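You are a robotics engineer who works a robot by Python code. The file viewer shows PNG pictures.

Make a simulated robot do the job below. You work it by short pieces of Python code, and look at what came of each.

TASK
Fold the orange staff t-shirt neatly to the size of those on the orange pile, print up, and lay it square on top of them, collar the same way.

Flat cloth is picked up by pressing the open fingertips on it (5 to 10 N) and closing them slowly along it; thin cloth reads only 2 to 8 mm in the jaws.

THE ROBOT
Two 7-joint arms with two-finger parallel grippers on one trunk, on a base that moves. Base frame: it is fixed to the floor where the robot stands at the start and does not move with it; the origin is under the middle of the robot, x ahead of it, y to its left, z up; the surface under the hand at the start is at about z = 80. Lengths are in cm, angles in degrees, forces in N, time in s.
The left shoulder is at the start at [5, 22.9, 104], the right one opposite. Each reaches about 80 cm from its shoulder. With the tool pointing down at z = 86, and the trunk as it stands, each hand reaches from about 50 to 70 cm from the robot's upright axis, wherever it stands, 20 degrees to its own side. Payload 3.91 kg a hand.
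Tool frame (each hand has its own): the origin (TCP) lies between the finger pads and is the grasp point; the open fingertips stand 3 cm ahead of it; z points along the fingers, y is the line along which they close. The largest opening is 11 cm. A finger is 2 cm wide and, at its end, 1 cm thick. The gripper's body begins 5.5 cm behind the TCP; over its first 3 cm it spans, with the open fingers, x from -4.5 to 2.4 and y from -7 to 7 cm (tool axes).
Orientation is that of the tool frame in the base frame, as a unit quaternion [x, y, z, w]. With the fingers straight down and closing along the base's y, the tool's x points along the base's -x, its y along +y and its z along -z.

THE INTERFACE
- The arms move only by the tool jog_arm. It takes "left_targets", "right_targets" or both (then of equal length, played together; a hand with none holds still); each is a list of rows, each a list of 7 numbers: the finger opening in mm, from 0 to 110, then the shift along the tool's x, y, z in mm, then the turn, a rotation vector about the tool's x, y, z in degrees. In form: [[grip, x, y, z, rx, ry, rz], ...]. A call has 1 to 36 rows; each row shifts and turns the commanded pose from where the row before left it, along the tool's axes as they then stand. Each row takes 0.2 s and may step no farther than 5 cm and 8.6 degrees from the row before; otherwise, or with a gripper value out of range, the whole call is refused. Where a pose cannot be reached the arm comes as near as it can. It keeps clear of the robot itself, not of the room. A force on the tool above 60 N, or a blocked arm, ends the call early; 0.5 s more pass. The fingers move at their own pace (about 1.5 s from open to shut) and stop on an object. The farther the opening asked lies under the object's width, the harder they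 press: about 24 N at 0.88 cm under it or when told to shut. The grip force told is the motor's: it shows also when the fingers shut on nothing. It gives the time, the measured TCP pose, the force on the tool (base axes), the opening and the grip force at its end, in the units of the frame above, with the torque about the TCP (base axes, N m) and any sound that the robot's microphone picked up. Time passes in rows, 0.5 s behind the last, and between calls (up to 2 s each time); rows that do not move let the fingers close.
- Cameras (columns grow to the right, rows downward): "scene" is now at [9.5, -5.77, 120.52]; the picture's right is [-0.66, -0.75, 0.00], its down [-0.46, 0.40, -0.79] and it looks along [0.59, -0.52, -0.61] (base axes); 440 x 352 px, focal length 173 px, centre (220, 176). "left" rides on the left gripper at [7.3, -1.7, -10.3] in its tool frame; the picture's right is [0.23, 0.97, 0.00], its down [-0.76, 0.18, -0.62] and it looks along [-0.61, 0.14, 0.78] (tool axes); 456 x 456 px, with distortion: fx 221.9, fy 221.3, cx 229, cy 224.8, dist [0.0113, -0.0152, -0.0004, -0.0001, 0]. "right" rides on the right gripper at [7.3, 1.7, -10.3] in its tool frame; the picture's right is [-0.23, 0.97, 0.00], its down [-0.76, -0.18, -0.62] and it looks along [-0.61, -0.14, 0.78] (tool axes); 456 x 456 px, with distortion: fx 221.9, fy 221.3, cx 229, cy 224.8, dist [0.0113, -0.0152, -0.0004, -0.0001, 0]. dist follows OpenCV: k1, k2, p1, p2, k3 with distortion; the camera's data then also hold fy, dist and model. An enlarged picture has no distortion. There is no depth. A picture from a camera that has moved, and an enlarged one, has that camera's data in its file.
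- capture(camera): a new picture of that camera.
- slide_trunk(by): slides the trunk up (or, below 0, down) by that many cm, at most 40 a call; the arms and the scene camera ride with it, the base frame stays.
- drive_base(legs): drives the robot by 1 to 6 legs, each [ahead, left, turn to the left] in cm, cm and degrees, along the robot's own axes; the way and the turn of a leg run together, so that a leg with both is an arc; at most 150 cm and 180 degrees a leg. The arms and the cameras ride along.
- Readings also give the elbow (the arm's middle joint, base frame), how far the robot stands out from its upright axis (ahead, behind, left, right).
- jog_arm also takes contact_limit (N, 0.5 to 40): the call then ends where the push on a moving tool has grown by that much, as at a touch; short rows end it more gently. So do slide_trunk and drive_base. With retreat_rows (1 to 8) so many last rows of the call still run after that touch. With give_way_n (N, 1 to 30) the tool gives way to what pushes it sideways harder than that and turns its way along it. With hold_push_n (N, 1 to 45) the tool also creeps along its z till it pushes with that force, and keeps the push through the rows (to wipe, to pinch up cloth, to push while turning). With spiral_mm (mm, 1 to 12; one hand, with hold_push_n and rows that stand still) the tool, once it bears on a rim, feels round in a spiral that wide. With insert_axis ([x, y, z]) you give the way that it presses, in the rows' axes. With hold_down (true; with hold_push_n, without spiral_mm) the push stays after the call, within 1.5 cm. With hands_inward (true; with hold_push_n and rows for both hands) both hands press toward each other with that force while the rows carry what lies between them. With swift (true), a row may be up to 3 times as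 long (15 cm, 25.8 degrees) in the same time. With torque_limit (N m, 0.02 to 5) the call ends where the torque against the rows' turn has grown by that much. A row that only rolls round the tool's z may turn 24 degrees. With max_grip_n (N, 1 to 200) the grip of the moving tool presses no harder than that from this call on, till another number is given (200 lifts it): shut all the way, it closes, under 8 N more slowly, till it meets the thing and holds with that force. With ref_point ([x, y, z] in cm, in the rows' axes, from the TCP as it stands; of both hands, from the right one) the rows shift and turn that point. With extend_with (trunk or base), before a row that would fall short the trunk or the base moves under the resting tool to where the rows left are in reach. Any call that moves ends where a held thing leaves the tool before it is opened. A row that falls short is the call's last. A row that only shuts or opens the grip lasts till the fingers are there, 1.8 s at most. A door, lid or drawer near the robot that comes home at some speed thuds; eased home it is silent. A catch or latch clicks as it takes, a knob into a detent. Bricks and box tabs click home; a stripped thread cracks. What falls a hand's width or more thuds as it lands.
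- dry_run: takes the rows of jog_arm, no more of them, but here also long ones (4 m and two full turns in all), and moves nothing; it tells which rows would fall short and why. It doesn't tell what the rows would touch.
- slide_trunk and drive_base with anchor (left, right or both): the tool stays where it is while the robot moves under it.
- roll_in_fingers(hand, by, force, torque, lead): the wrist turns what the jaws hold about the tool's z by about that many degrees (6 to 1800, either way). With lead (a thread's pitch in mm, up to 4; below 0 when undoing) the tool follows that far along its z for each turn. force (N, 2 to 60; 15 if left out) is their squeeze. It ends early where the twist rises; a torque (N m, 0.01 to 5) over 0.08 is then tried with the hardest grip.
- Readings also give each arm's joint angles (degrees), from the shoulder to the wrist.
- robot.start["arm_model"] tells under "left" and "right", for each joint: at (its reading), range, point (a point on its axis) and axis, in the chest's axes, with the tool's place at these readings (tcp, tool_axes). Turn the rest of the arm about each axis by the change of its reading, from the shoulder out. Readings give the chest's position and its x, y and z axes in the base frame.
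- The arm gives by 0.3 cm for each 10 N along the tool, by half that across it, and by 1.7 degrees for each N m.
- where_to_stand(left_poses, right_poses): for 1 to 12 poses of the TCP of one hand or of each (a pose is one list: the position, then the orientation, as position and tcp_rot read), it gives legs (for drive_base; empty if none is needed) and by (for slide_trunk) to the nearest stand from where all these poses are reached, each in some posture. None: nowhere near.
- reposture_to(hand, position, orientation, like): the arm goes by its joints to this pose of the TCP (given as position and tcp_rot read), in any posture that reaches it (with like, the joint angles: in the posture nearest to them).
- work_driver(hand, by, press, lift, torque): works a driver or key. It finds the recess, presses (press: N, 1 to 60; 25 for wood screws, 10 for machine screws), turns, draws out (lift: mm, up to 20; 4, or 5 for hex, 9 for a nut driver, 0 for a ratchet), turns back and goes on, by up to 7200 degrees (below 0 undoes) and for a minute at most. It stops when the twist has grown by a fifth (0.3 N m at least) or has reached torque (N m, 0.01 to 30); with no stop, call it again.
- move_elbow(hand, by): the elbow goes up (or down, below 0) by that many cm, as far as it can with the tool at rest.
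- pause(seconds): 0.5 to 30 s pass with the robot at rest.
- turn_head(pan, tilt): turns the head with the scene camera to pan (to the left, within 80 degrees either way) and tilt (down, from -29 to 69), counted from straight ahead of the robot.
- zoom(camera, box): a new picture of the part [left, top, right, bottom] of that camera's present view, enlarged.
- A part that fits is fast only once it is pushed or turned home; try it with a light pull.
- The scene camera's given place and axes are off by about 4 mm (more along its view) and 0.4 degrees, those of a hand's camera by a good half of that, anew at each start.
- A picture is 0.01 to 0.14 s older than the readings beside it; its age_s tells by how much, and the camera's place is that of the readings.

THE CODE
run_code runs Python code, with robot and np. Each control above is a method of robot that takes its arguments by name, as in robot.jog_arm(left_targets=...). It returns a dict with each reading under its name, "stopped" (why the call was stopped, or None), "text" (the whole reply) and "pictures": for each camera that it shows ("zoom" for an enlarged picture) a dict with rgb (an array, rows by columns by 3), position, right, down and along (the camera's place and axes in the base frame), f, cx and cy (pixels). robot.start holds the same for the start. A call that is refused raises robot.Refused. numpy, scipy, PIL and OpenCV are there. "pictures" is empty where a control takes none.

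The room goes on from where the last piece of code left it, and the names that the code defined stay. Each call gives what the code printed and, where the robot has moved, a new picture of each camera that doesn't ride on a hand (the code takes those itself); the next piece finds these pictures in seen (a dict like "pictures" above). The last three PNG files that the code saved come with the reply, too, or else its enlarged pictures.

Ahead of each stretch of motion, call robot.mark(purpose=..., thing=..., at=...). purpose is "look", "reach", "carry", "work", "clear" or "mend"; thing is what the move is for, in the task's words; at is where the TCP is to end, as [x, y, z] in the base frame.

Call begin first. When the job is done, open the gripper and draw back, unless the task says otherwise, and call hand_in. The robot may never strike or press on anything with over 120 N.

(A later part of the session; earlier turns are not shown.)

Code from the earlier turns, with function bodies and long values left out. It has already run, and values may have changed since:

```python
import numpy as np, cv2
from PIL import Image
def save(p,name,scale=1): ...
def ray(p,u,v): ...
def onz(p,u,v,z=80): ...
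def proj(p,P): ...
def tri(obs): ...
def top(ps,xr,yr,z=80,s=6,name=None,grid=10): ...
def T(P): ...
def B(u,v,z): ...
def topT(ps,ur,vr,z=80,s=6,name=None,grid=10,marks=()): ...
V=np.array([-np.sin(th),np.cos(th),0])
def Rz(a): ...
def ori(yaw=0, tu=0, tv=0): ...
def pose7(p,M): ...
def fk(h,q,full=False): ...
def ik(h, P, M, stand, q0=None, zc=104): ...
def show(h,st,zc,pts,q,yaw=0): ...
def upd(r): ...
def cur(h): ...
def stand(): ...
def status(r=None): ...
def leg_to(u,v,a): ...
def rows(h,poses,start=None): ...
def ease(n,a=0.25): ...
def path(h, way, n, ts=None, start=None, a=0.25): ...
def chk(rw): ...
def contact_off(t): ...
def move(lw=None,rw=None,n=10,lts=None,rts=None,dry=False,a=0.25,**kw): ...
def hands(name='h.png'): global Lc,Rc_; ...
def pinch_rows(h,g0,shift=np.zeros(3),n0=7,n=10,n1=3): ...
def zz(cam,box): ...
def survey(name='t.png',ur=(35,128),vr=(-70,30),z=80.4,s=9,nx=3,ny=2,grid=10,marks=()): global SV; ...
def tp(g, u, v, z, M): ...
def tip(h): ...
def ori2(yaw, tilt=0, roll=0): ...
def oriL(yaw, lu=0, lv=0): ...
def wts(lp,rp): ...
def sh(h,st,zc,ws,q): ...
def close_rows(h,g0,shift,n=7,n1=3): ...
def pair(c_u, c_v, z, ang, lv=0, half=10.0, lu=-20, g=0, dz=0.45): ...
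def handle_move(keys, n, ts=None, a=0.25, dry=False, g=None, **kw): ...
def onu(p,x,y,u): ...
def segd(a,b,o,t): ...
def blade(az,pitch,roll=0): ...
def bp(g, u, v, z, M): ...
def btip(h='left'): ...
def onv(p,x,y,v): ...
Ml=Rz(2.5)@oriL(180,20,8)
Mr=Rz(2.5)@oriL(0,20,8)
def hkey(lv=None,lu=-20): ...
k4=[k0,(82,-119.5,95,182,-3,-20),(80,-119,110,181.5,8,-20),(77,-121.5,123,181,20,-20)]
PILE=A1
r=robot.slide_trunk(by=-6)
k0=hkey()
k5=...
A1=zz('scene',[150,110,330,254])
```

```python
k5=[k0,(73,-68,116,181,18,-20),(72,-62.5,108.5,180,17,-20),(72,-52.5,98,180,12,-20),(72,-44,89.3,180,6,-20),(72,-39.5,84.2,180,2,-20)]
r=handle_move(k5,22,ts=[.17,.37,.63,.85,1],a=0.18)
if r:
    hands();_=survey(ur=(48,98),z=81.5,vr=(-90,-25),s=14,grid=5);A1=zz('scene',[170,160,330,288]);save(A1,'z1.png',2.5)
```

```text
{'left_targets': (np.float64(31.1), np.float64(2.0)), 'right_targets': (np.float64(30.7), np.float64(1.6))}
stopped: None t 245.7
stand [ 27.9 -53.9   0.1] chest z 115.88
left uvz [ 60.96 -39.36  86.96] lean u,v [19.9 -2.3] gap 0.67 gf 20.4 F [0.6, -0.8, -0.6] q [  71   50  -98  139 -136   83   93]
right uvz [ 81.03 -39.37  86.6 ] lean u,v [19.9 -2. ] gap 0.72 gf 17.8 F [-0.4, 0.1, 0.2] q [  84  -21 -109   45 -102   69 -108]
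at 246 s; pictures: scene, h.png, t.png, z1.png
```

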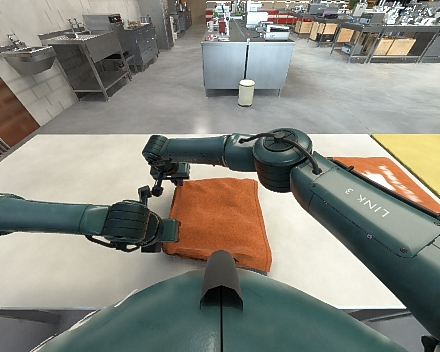

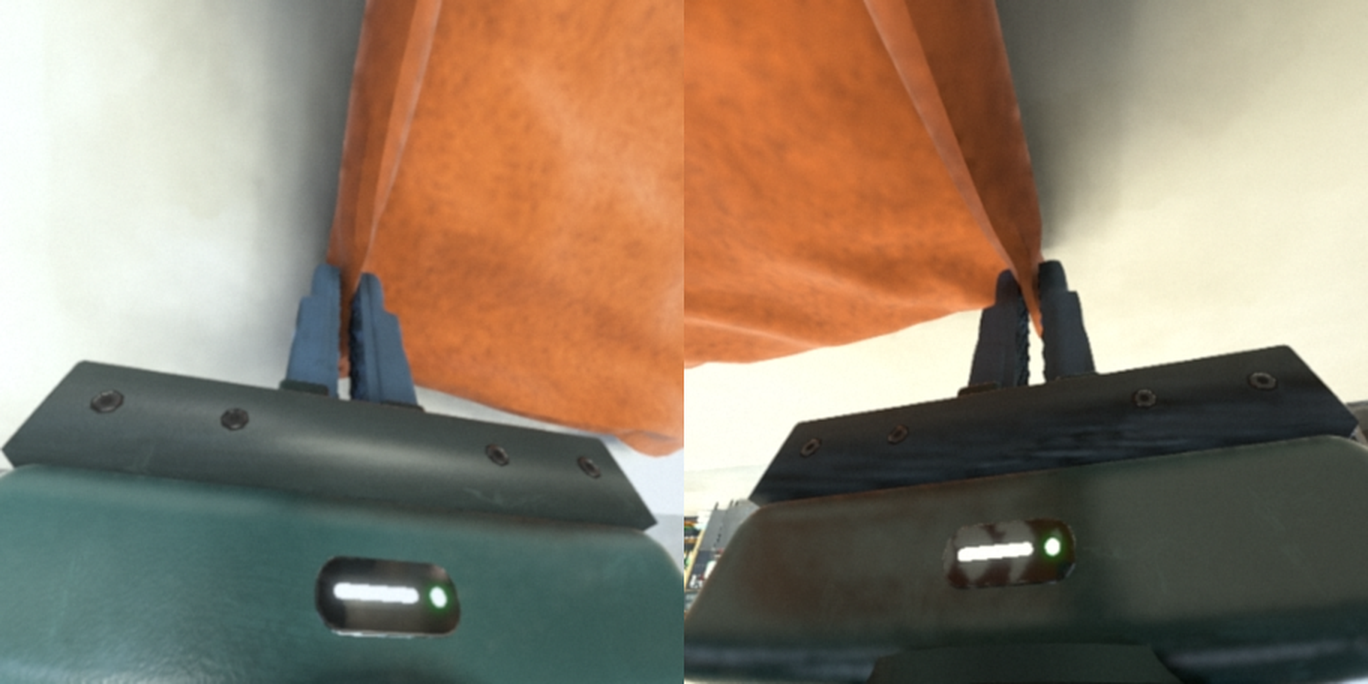

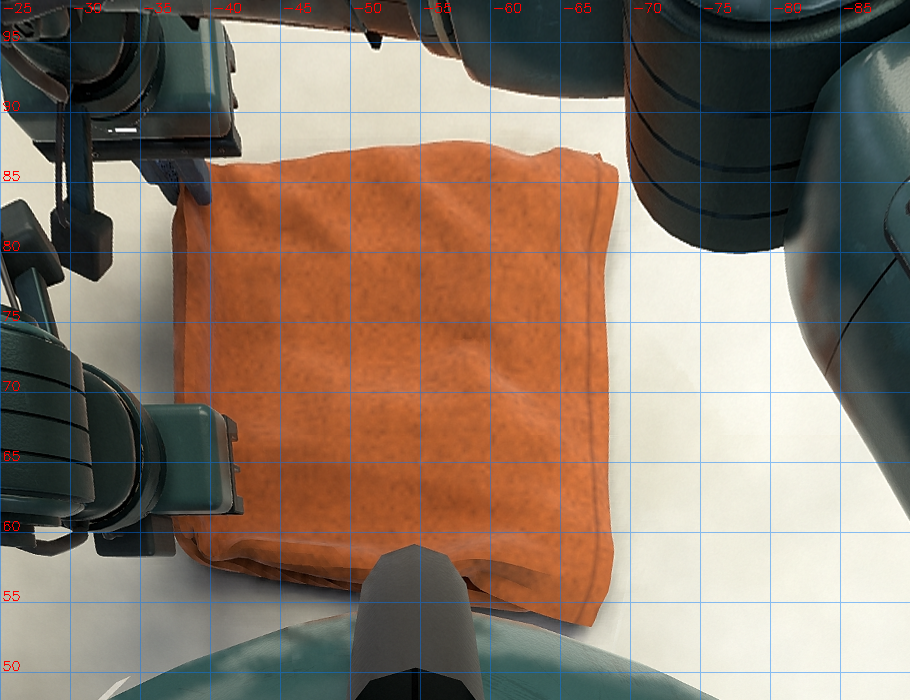

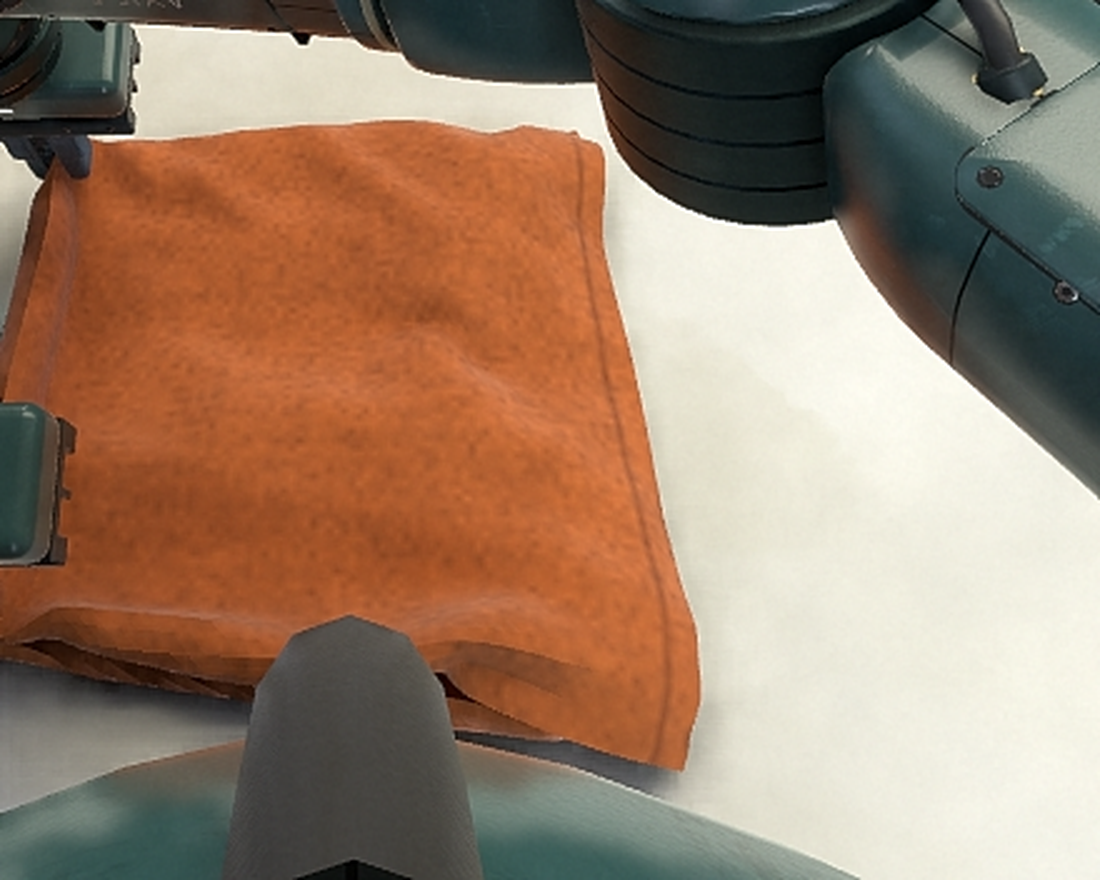

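```python
robot.mark(purpose='mend',thing='hem of the orange t-shirt: open the fold to reach the flaps',at=B(56.3,-67.5,84).tolist())
def LR(g,ul,ur,v,z,lv,lu=20,vr=None,dz=0.4):
    return tp(g,ul,v,z,oriL(180,lu,lv)),tp(g,ur,v if vr is None else vr,z-dz,oriL(0,lu,lv))
W=[LR(26,61.9,82.1,-38.3,84.3,3),LR(46,61.9,82.1,-36.6,85,8),LR(46,61.5,82.2,-39,89.5,7),LR(44,59,83.2,-56,90.5,4,18),LR(44,57.5,83.8,-67.5,87,3,16)]
ts=[.17,.3,.45,.73,1]
r=move([w[0] for w in W],[w[1] for w in W],n=25,lts=ts,rts=ts,a=0.1)
if r:
    hands();_=survey(ur=(48,98),z=81.5,vr=(-90,-25),s=14,grid=5)
    a=topT([Lc],(48,92),(-76,-54),z=81.3,s=18,grid=2);b=topT([Rc_],(48,92),(-76,-54),z=81,s=18,grid=2)
    Image.fromarray(np.hstack([a,b])).save('z1.png')
```

```text
{'left_targets': (np.float64(31.6), np.float64(1.7)), 'right_targets': (np.float64(31.4), np.float64(1.7))}
stopped: None t 251.3
stand [ 27.9 -53.9   0.1] chest z 115.98
left uvz [ 56.71 -67.69  89.72] lean u,v [16.2  3.4] gap 4.32 gf 0.1 F [0.8, -0.2, -0.4] q [  81  -14  -99  100 -113   94  115]
right uvz [ 82.97 -67.69  89.54] lean u,v [16.  3.] gap 4.55 gf 0.2 F [-0.1, 0.0, 0.5] q [  93   31 -110   89 -100   61 -118]
at 251 s; pictures: scene, h.png, t.png, z1.png
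```

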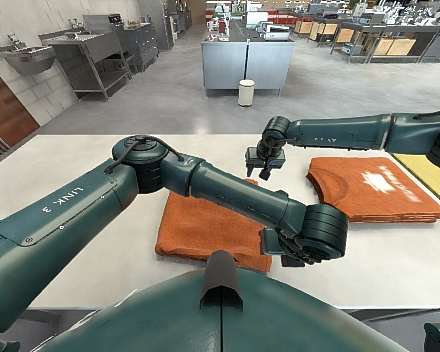

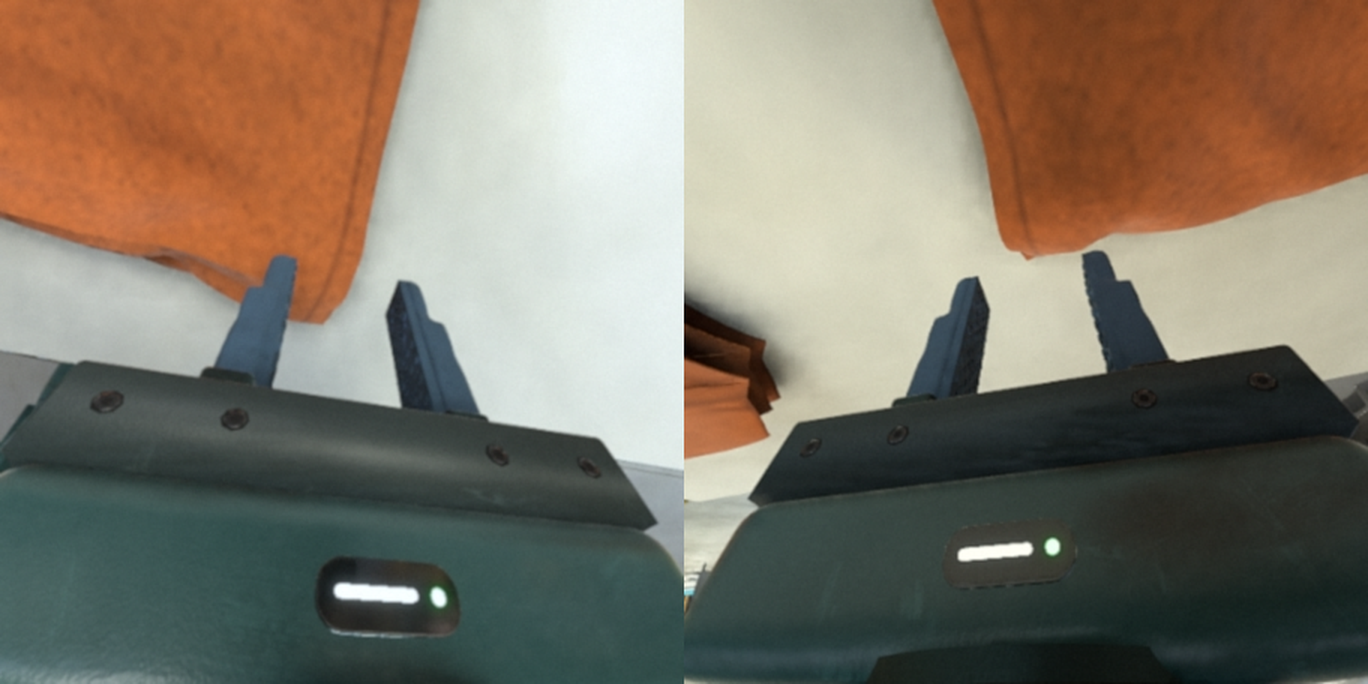

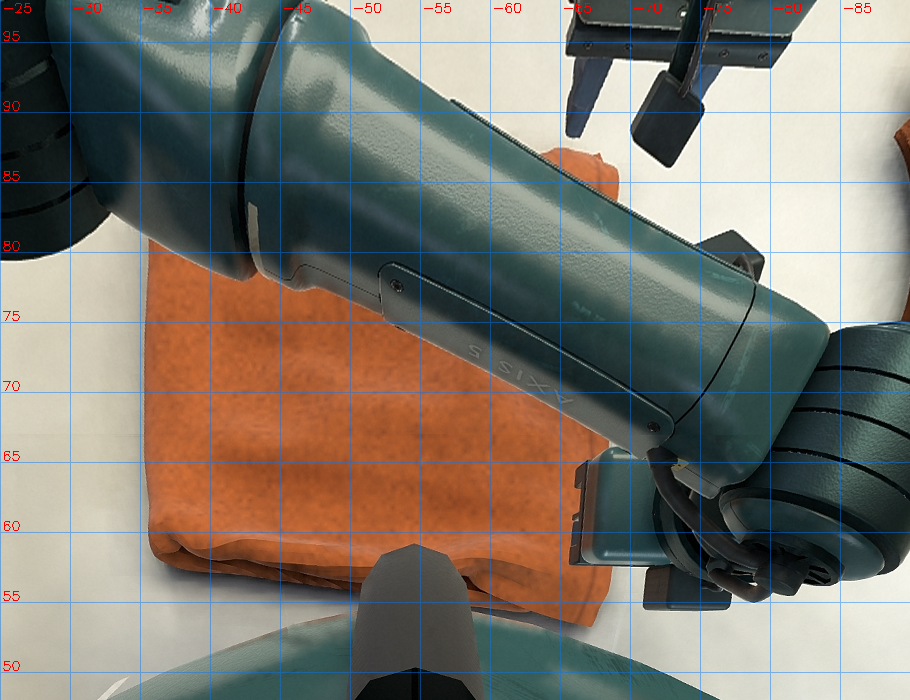

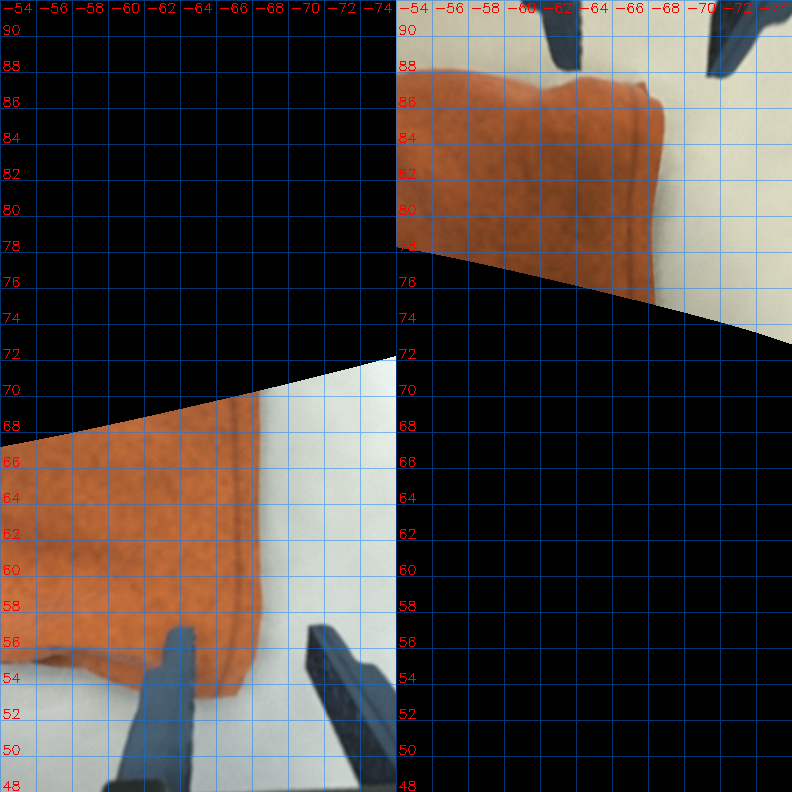

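```python
r=move([tp(43,57.0,-67.5,81.9,oriL(180,16,3))],[tp(44,83.6,-67.9,81.5,oriL(0,16,3))],n=6)
if r:
    r=robot.jog_arm(left_targets=pinch_rows('left',43,1.6*V,n0=6,n=8,n1=3),right_targets=pinch_rows('right',44,1.6*V,n0=6,n=8,n1=3),hold_push_n=6.5);status(r)
    print(tip('left'),tip('right'))
    a=zz('left',[130,70,350,290]);b=zz('right',[110,70,330,290])
    Image.fromarray(np.hstack([a['rgb'],b['rgb']])).resize((1368,684),Image.LANCZOS).save('h.png')
```

```text
{'left_targets': (np.float64(10.0), np.float64(0.1)), 'right_targets': (np.float64(10.4), np.float64(0.0))}
stopped: None t 253.0
stand [ 27.9 -53.9   0.1] chest z 115.98
left uvz [ 56.13 -67.67  84.78] lean u,v [16.2  3.3] gap 4.32 gf 0.2 F [0.6, -0.2, -0.3] q [  77  -15 -106   97 -118   90  116]
right uvz [ 82.81 -68.03  84.39] lean u,v [15.9  2.9] gap 4.55 gf 0.0 F [0.2, 0.2, 0.9] q [  88   30 -112   86 -104   57 -117]
stopped: None t 256.7
stand [ 27.9 -53.9   0.1] chest z 115.99
left uvz [ 56.56 -66.05  83.62] lean u,v [16.4  2.8] gap 0.35 gf 23.9 F [-0.2, -1.4, 7.5] q [  76  -12 -107  100 -120   88  116]
right uvz [ 83.18 -66.38  83.38] lean u,v [16.4  3. ] gap 0.64 gf 4.1 F [-1.0, -1.2, 6.9] q [  86   27 -112   83 -105   56 -115]
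[ 57.39962108 -65.91570457  80.74455166] [ 84.02816544 -66.2288097   80.50621697]
at 257 s; pictures: scene, h.png
```

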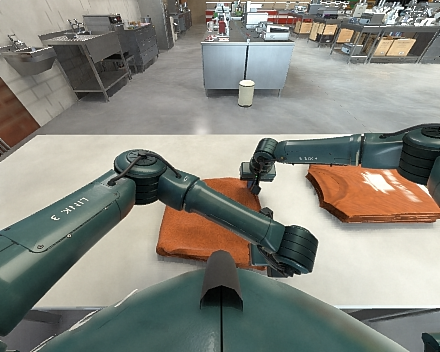

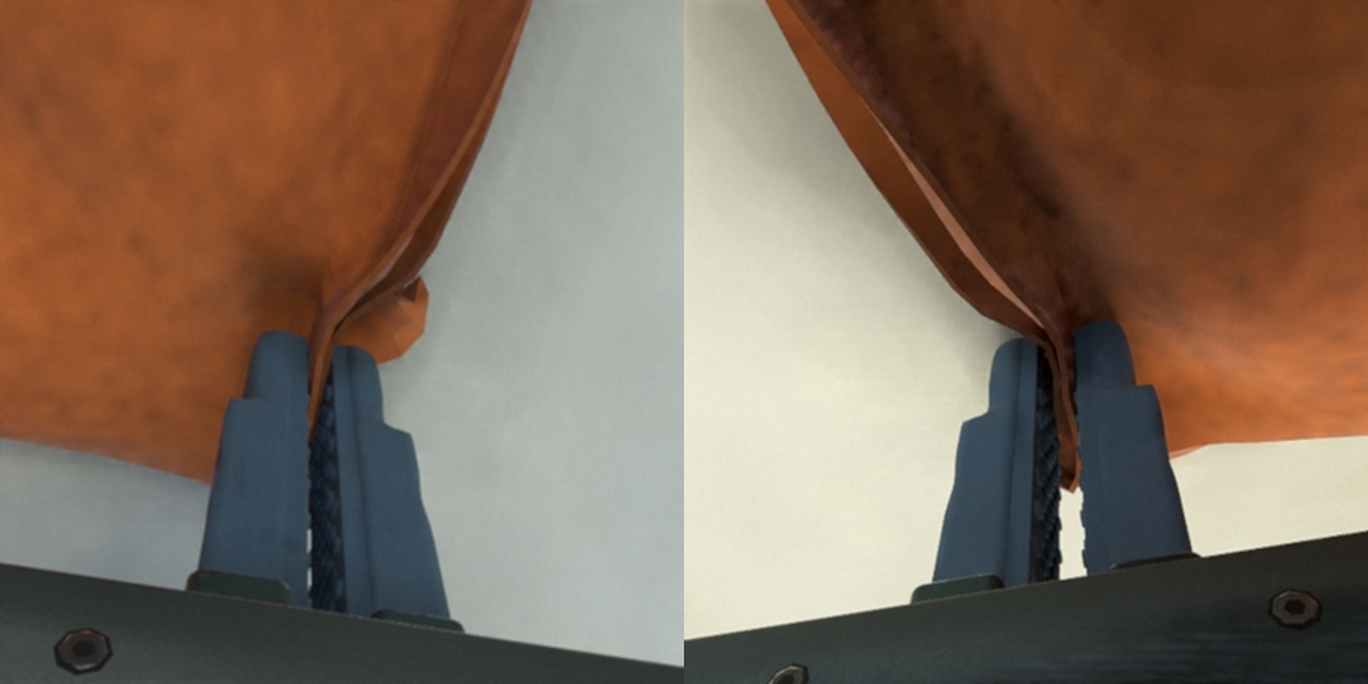

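```python
robot.mark(purpose='mend',thing='orange t-shirt: open the hem half',at=B(56.5,-8,87).tolist())
W=[LR(0,57.6,84.1,-64.5,86.5,1,16,vr=-64.8,dz=0.3),LR(0,58.0,84.4,-58,98,-3,17,vr=-58.2,dz=0.3)]
r=move([w[0] for w in W],[w[1] for w in W],n=9,lts=[.35,1],rts=[.35,1])
if r:
    hands();A1=zz('scene',[150,140,330,284]);save(A1,'z1.png',2.5)
```

```text
{'left_targets': (np.float64(28.9), np.float64(0.9)), 'right_targets': (np.float64(29.1), np.float64(0.9))}
stopped: None t 259.0
stand [ 27.9 -53.9   0.1] chest z 115.98
left uvz [ 57.38 -57.86 100.63] lean u,v [16.4 -2.7] gap 0.35 gf 23.9 F [0.5, -0.5, -0.7] q [  91    7  -85  124 -102   99  116]
right uvz [ 83.51 -58.06 100.21] lean u,v [16.7 -3. ] gap 0.58 gf 2.8 F [-0.1, 0.3, -0.1] q [ 102   14 -103   80  -93   78 -114]
at 259 s; pictures: scene, h.png, z1.png
```

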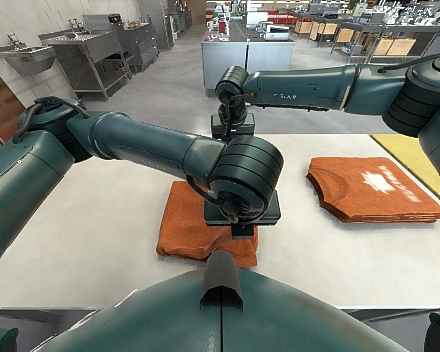

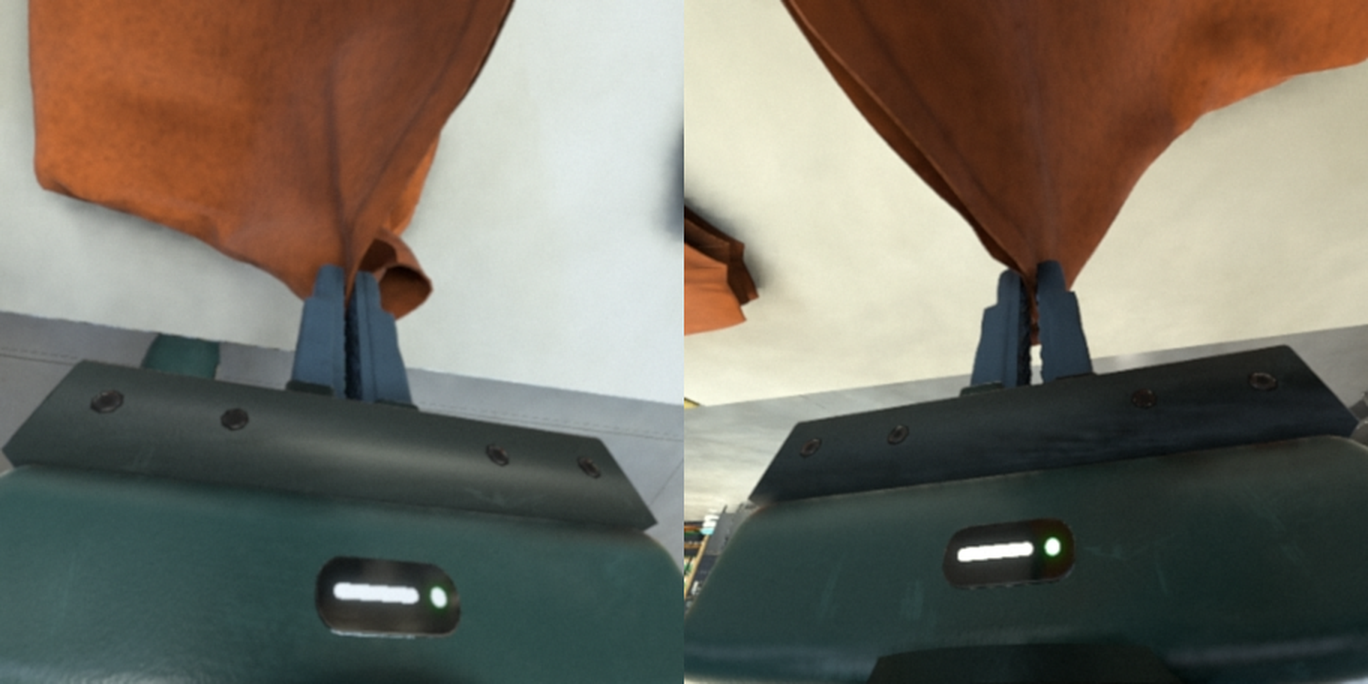

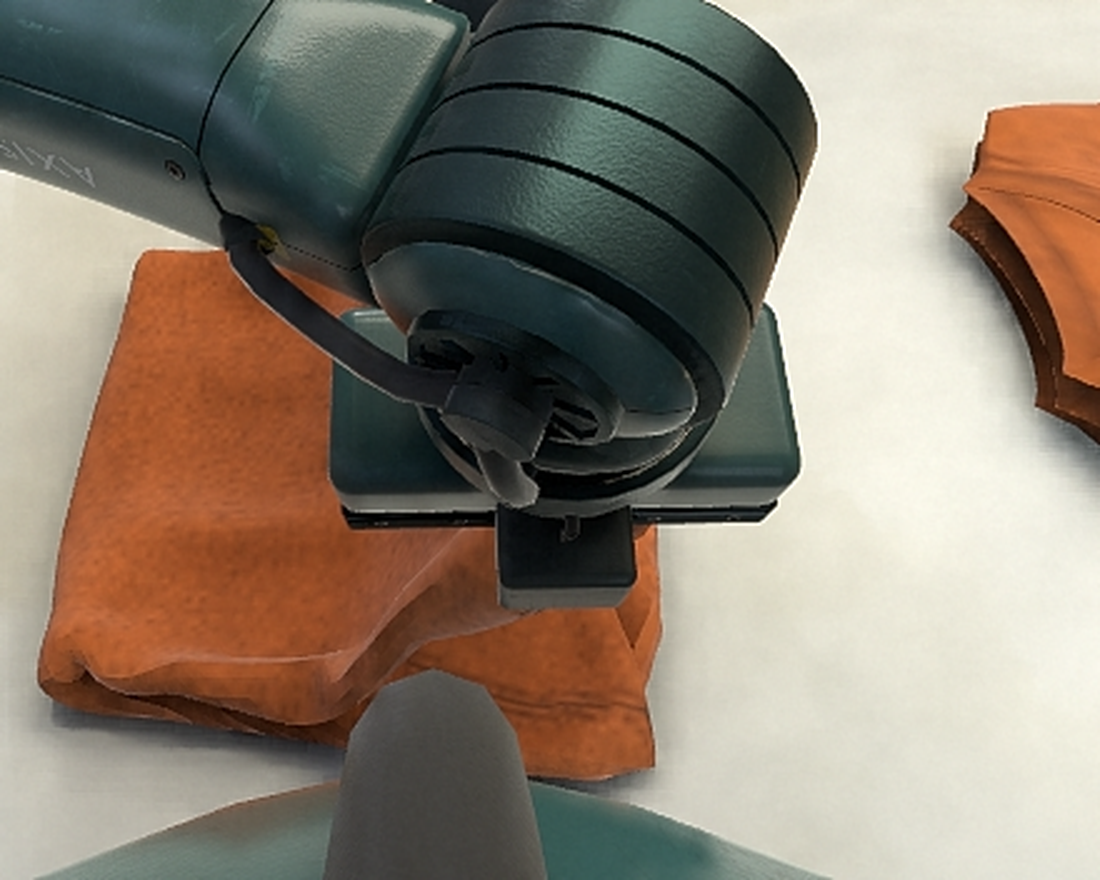

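```python
W=[LR(0,58.4,84.8,-51,102.5,-2,17,dz=0.3),LR(0,58.7,85.1,-42,103.5,0,17,dz=0.3)]
r=move([w[0] for w in W],[w[1] for w in W],n=8,lts=[.45,1],rts=[.45,1])
if r:
    r=robot.drive_base(legs=[leg_to(27.5,-28,0)]);status(r);print(tip('left'),tip('right'))
    hands();_=survey(ur=(48,98),z=81.2,vr=(-80,5),s=13,grid=5);A1=zz('scene',[220,160,380,288]);save(A1,'z1.png',2.5)
```

```text
{'left_targets': (np.float64(28.0), np.float64(0.6)), 'right_targets': (np.float64(28.7), np.float64(0.6))}
stopped: None t 261.5
stand [ 27.9 -53.9   0.1] chest z 115.91
left uvz [ 57.7  -41.99 106.28] lean u,v [17.1 -0.2] gap 0.35 gf 23.8 F [0.5, -0.5, -0.6] q [102  41 -78 142 -86  98 101]
right uvz [ 84.23 -41.94 105.95] lean u,v [17.  -0.5] gap 0.58 gf 3.7 F [-0.3, 0.2, 0.0] q [ 103  -17  -97   41  -88   84 -122]
stopped: None t 264.5
stand [ 27.5 -28.5  -0.5] chest z 115.89
left uvz [ 57.43 -16.23 106.27] lean u,v [17.1 -0.3] gap 0.35 gf 24.0 F [0.6, -0.5, -0.9] q [102  42 -78 142 -86  98 101]
right uvz [ 83.95 -16.35 105.99] lean u,v [17.1 -0.1] gap 0.58 gf 3.0 F [-0.3, 0.0, 0.1] q [ 103  -17  -97   42  -88   84 -121]
[ 58.31749937 -16.24809232 103.40278651] [ 84.82849556 -16.35822629 103.12198054]
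at 265 s; pictures: scene, h.png, t.png, z1.png
```

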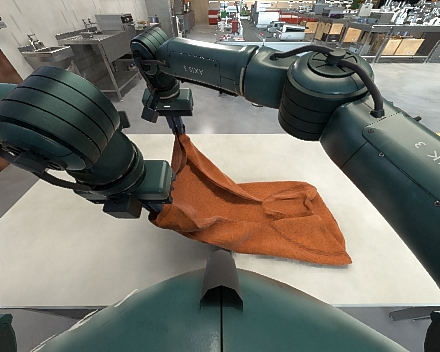

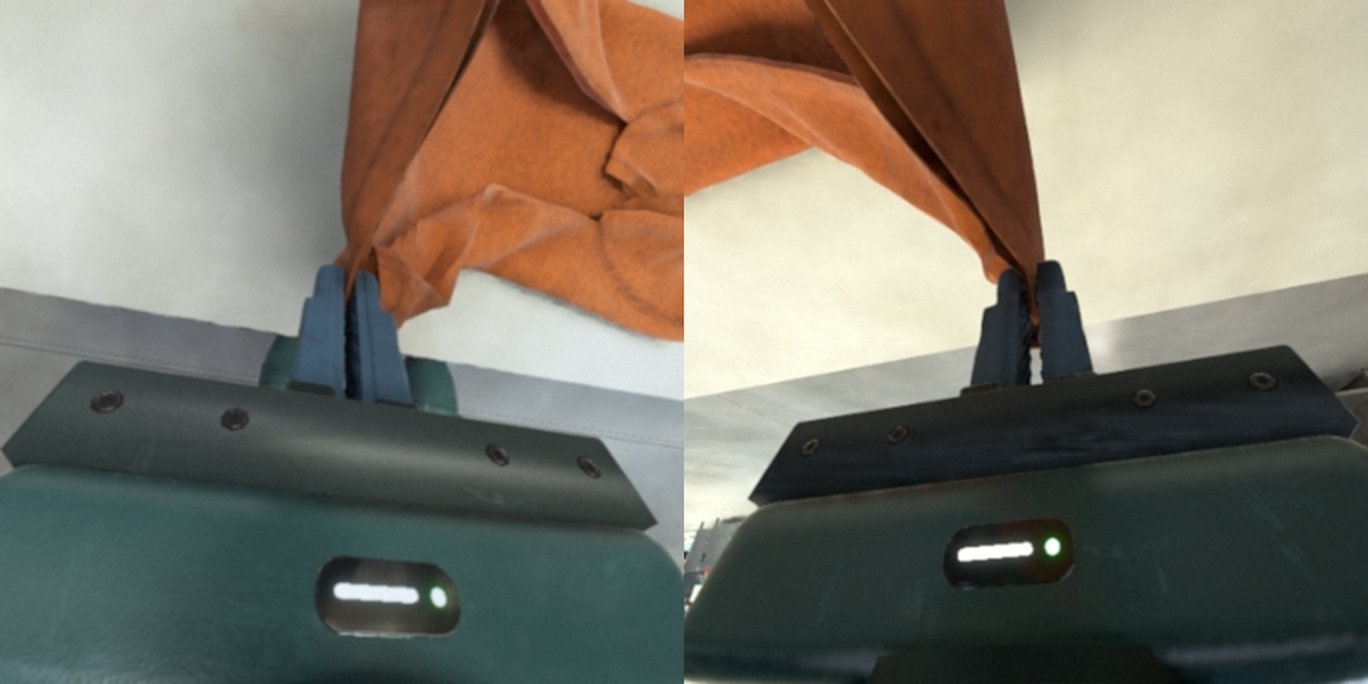

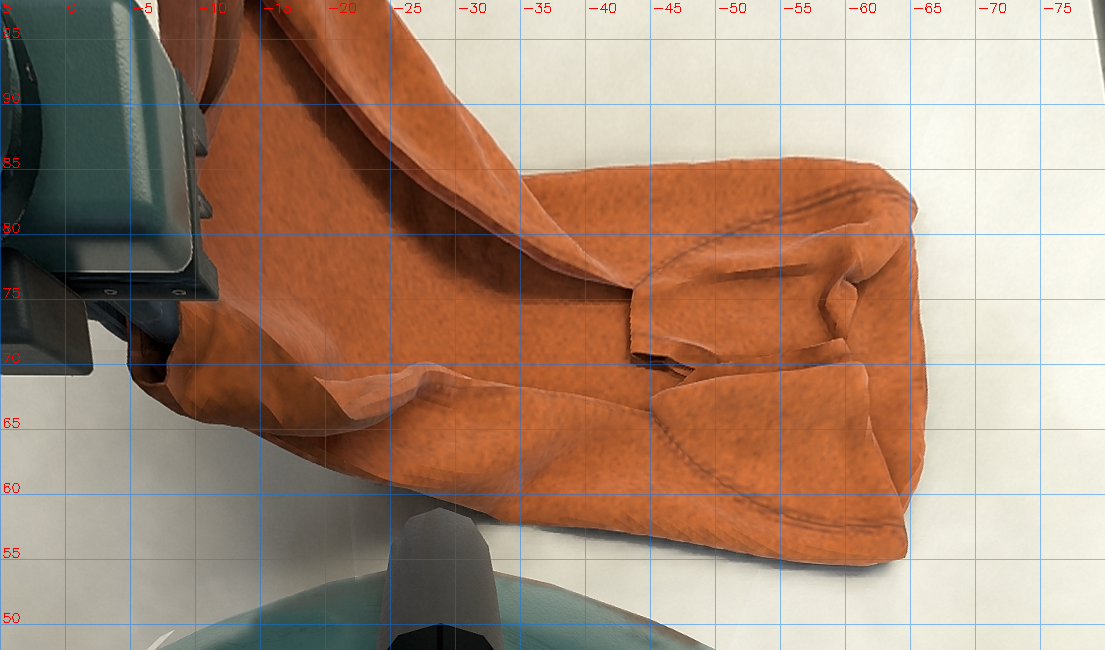

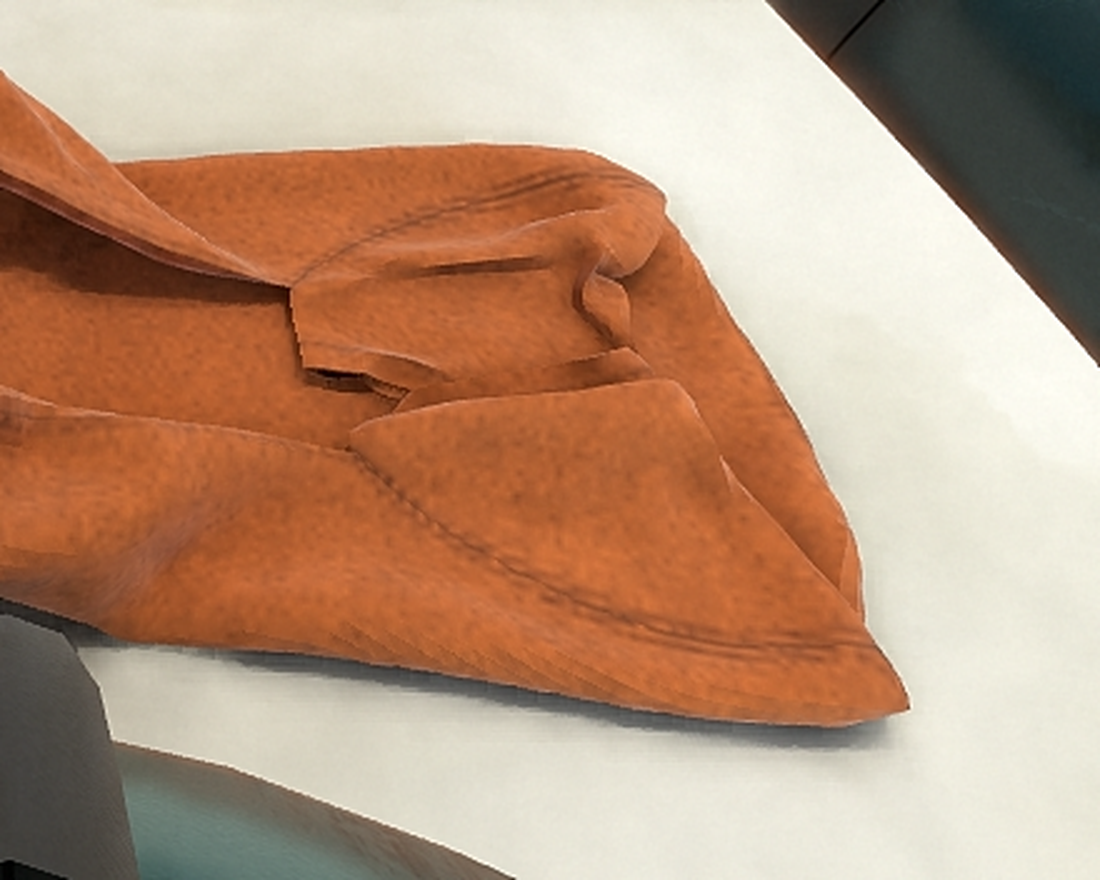

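```python
W=[LR(0,58.4,84.9,-11.5,95,4,17,dz=0.3),LR(0,58.4,84.9,-8.0,85.5,10,17,dz=0.3)]
r=move([w[0] for w in W],[w[1] for w in W],n=10,lts=[.5,1],rts=[.5,1])
if r:
    r=robot.drive_base(legs=[leg_to(27.5,-16.5,0)]);status(r);print(tip('left'),tip('right'))
    hands();_=survey(ur=(48,98),z=81.2,vr=(-70,15),s=13,grid=5);A1=zz('scene',[230,160,390,288]);save(A1,'z1.png',2.5)
```

```text
{'left_targets': (np.float64(24.8), np.float64(1.5)), 'right_targets': (np.float64(24.8), np.float64(1.5))}
DRY: left hand would fall short: row 2, 3, 4, 5, 6, 7, 8 (row 2: joint 4 at its end (1 is at the shoulder); short by 0.7 cm and 0.0 degrees; the last pose is in reach with the trunk moved by 5.0 cm; with extend_with the robot looks for a place from which the rows are in reach)
right hand would fall short: row 5, 6, 7, 8 (row 5: joint 2 at its end (1 is at the shoulder); short by 1.2 cm and 0.0 degrees; no clear posture reaches the last pose from here; it does with the base 10.0 cm ahead and 0.0 to the left; it does with the tool turned by [10.0, -28.0, 2.0] degrees about the base axes; with extend_with the robot looks for a place from which the rows are in reach)
at 265 s; pictures: scene
```

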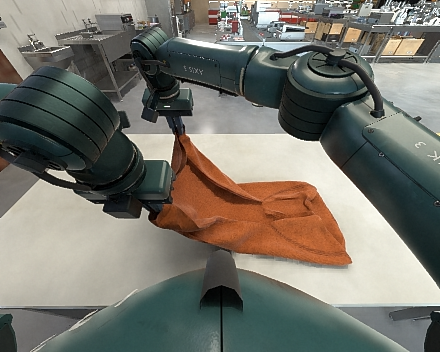

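```python
lw=[tp(0,58.6,-13.5,96,oriL(180,10,4)),tp(0,58.6,-11,86,oriL(180,6,9))]
rw=[tp(0,85.0,-13.5,95.7,oriL(0,18,4)),tp(0,85.0,-11,85.7,oriL(0,19,9))]
r=move(lw,rw,n=9,lts=[.45,1],rts=[.45,1])
if r:
    r=robot.drive_base(legs=[leg_to(27.7,-13,0)]);status(r);print(tip('left'),tip('right'))
    hands();_=survey(ur=(48,98),z=81.2,vr=(-70,15),s=13,grid=5);A1=zz('scene',[230,160,390,288]);save(A1,'z1.png',2.5)
```

```text
{'left_targets': (np.float64(25.5), np.float64(2.5)), 'right_targets': (np.float64(25.5), np.float64(1.3))}
stopped: None t 267.3
stand [ 27.5 -28.4  -0.5] chest z 115.91
left uvz [ 58.27 -11.38  88.94] lean u,v [5.9 8.9] gap 0.35 gf 24.2 F [0.6, -0.1, -0.4] q [  81   46 -101  136 -112   92   92]
right uvz [ 83.99 -11.36  88.52] lean u,v [19.2  8.9] gap 0.58 gf 2.5 F [-0.2, 0.3, 0.3] q [  83  -22 -104   35  -96   61 -117]
stopped: None t 269.4
stand [ 27.5 -13.4   0.2] chest z 115.9
left uvz [58.14  4.2  88.95] lean u,v [5.9 8.9] gap 0.35 gf 23.9 F [0.4, -0.6, -0.5] q [  81   46 -101  136 -112   92   92]
right uvz [83.87  4.47 88.48] lean u,v [19.2  9.2] gap 0.58 gf 3.3 F [-0.3, 0.0, 0.2] q [  83  -22 -105   35  -97   61 -117]
[58.44426387  4.66102009 86.00146464] [84.83968768  4.92692264 85.67858223]
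at 270 s; pictures: scene, h.png, t.png, z1.png
```

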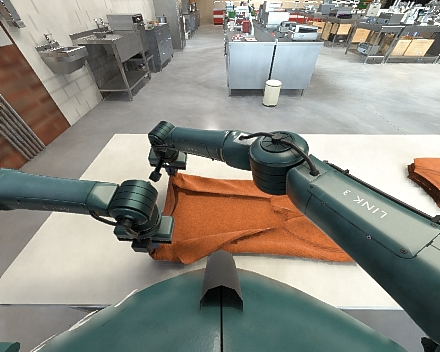

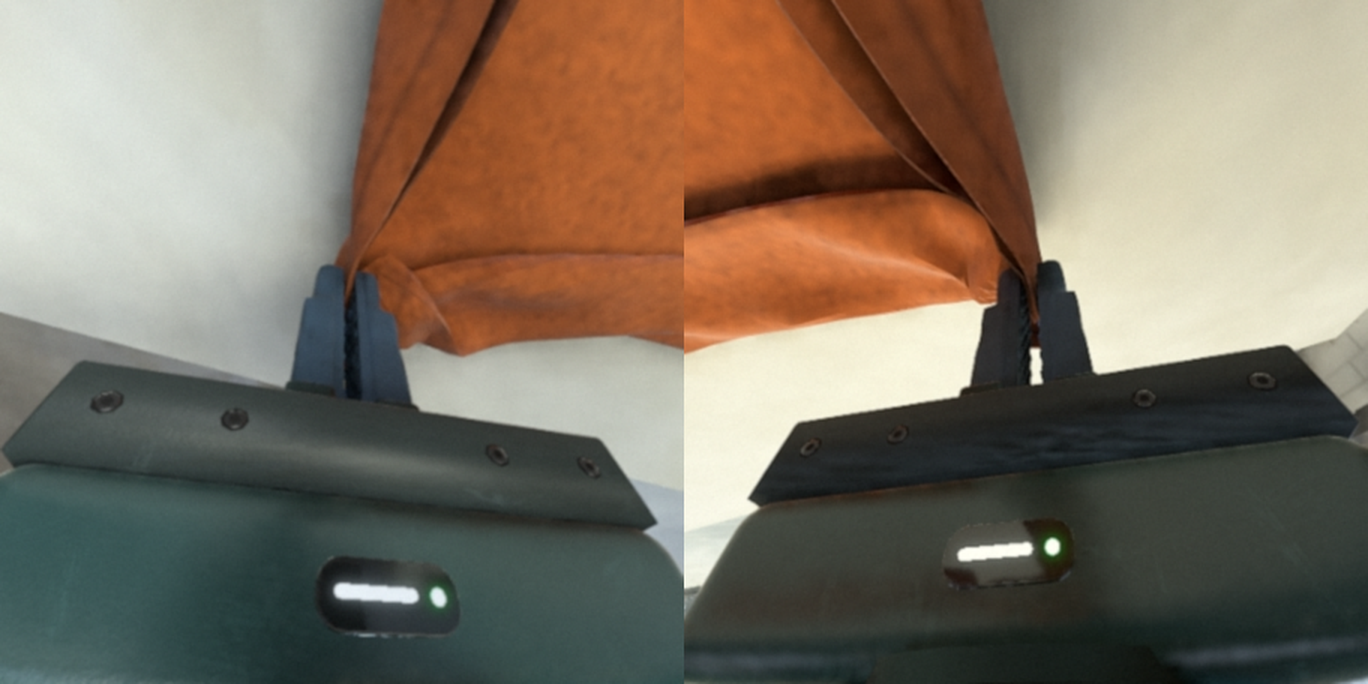

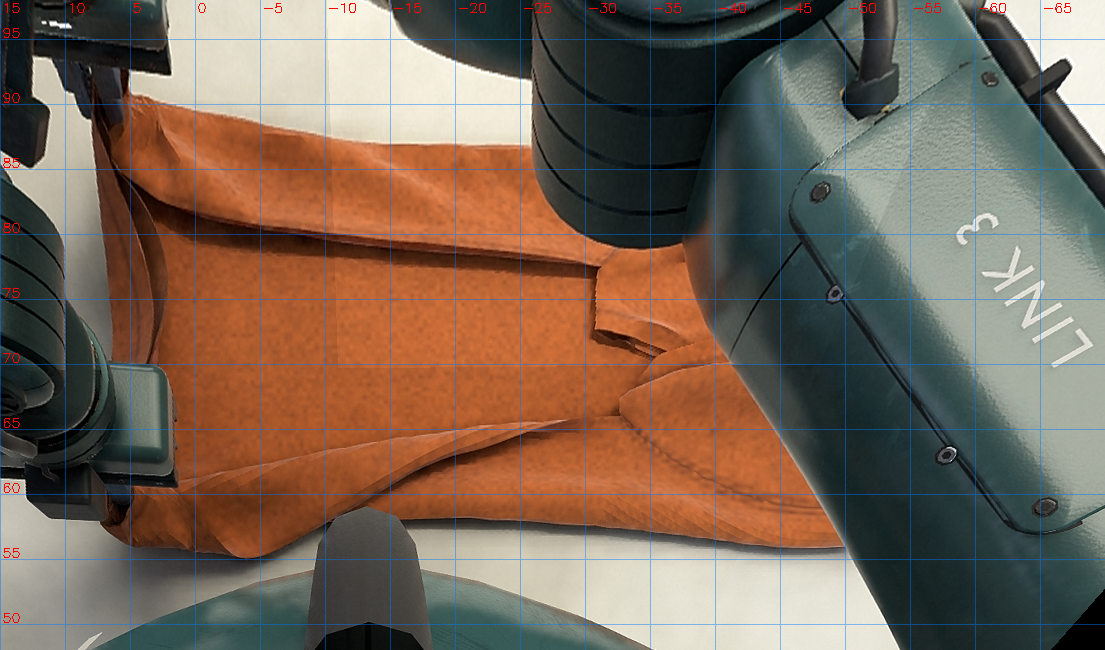

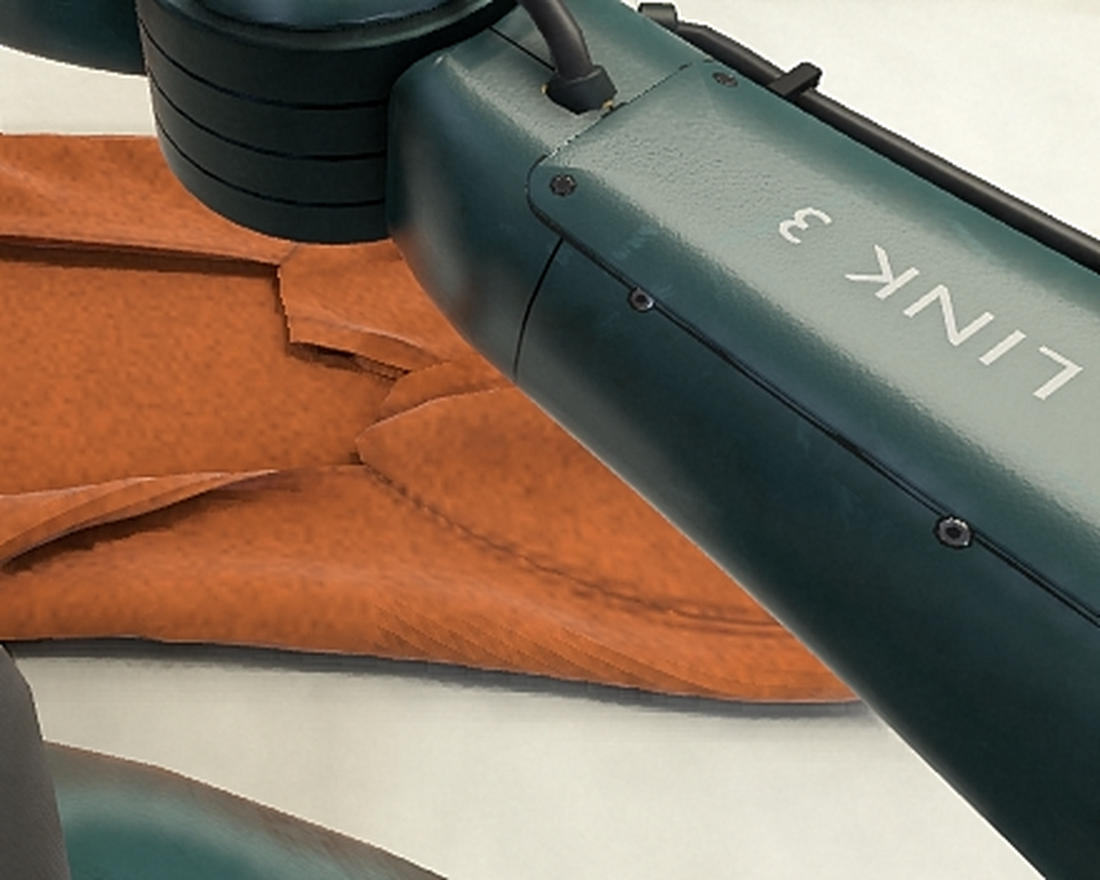

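```python
robot.mark(purpose='mend',thing='flaps of the orange t-shirt: reach to tighten them',at=B(72,-44,96).tolist())
lw=[tp(0,58.4,5.5,84.2,oriL(180,6,11)),tp(30,58.4,7.3,84.2,oriL(180,6,15)),tp(46,58.4,9.3,85,oriL(180,6,19)),tp(46,58.4,9,89.5,oriL(178,4,14)),tp(46,59,7,92,oriL(168,2,4)),tp(46,60,5,92,oriL(155,0,-4))]
rw=[tp(0,84.8,5.5,83.9,oriL(0,19,12)),tp(30,84.8,7.3,83.9,oriL(0,19,17)),tp(46,84.8,9.3,84.7,oriL(0,19,22)),tp(46,84.3,7,90,oriL(0,18,19)),tp(46,80,-17,94,oriL(5,11,8)),tp(46,74,-45,94,oriL(10,4,-2))]
ts=[.08,.2,.32,.45,.72,1]
r=move(lw,rw,n=28,lts=ts,rts=ts,a=0.1)
if r:
    hands();_=survey(ur=(48,98),z=81.2,vr=(-70,15),s=13,grid=5)
```

```text
{'left_targets': (np.float64(16.6), np.float64(2.1)), 'right_targets': (np.float64(42.0), np.float64(2.1))}
stopped: None t 275.7
stand [ 27.5 -13.4   0.2] chest z 115.87
left uvz [60.03  5.21 95.06] lean u,v [-0.  -4.2] gap 4.49 gf 0.2 F [0.3, -0.2, -0.4] q [ 88  58 -92 134 -92  84  50]
right uvz [ 73.67 -44.78  97.  ] lean u,v [ 4.3 -2.2] gap 4.41 gf 0.1 F [0.2, 0.0, 0.3] q [ 102   63 -106  105  -90   83 -148]
at 276 s; pictures: scene, h.png, t.png
```

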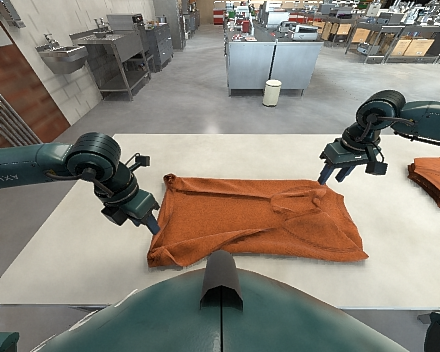

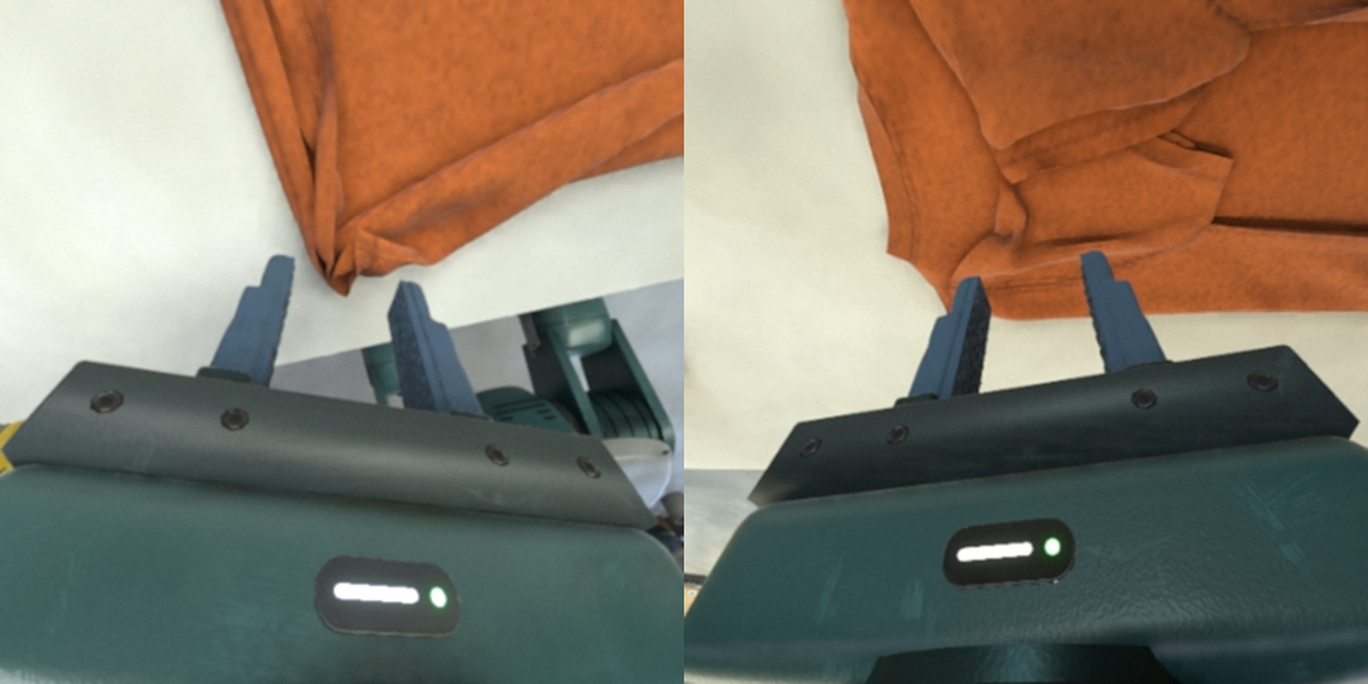

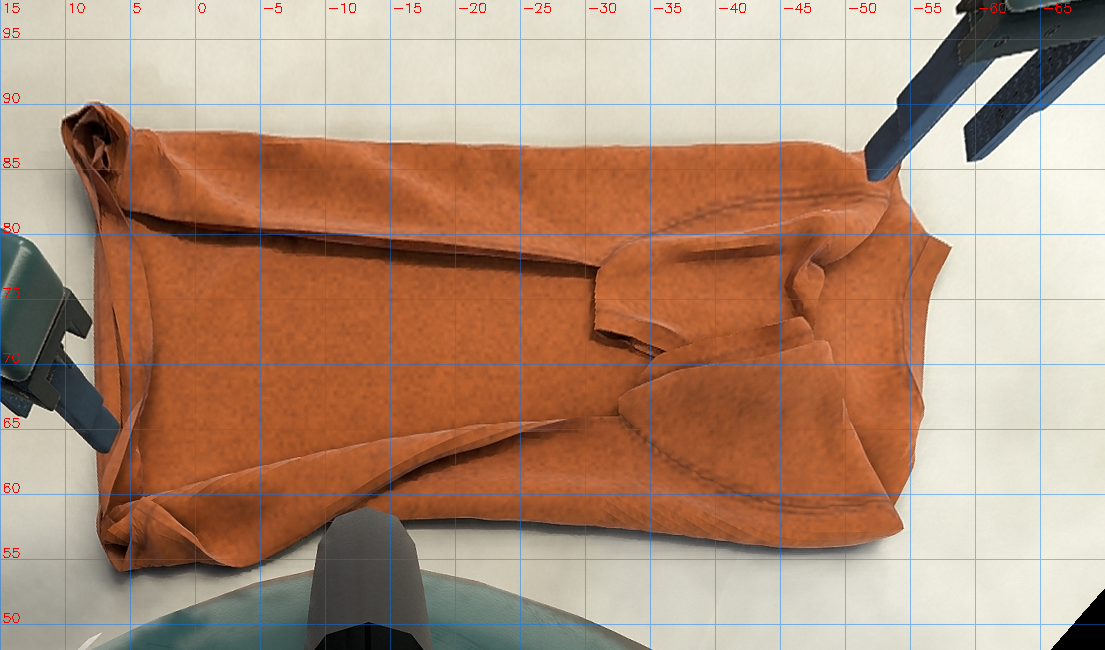

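```python
A1=zz('scene',[135,215,215,279]);save(A1,'z1.png',2.5)
A2=zz('left',[170,90,330,230]);save(A2,'z2.png',2.2)
A3=zz('scene',[150,165,200,205]);save(A3,'z3.png',2.5)
print(T(np.array(A1['position'])),T(np.array(A2['position'])))
```

```text
[ 38.83771478 -13.04672031 131.3       ] [ 67.41052828   4.44085325 105.49      ]
at 276 s; pictures: z1.png, z2.png, z3.png
```

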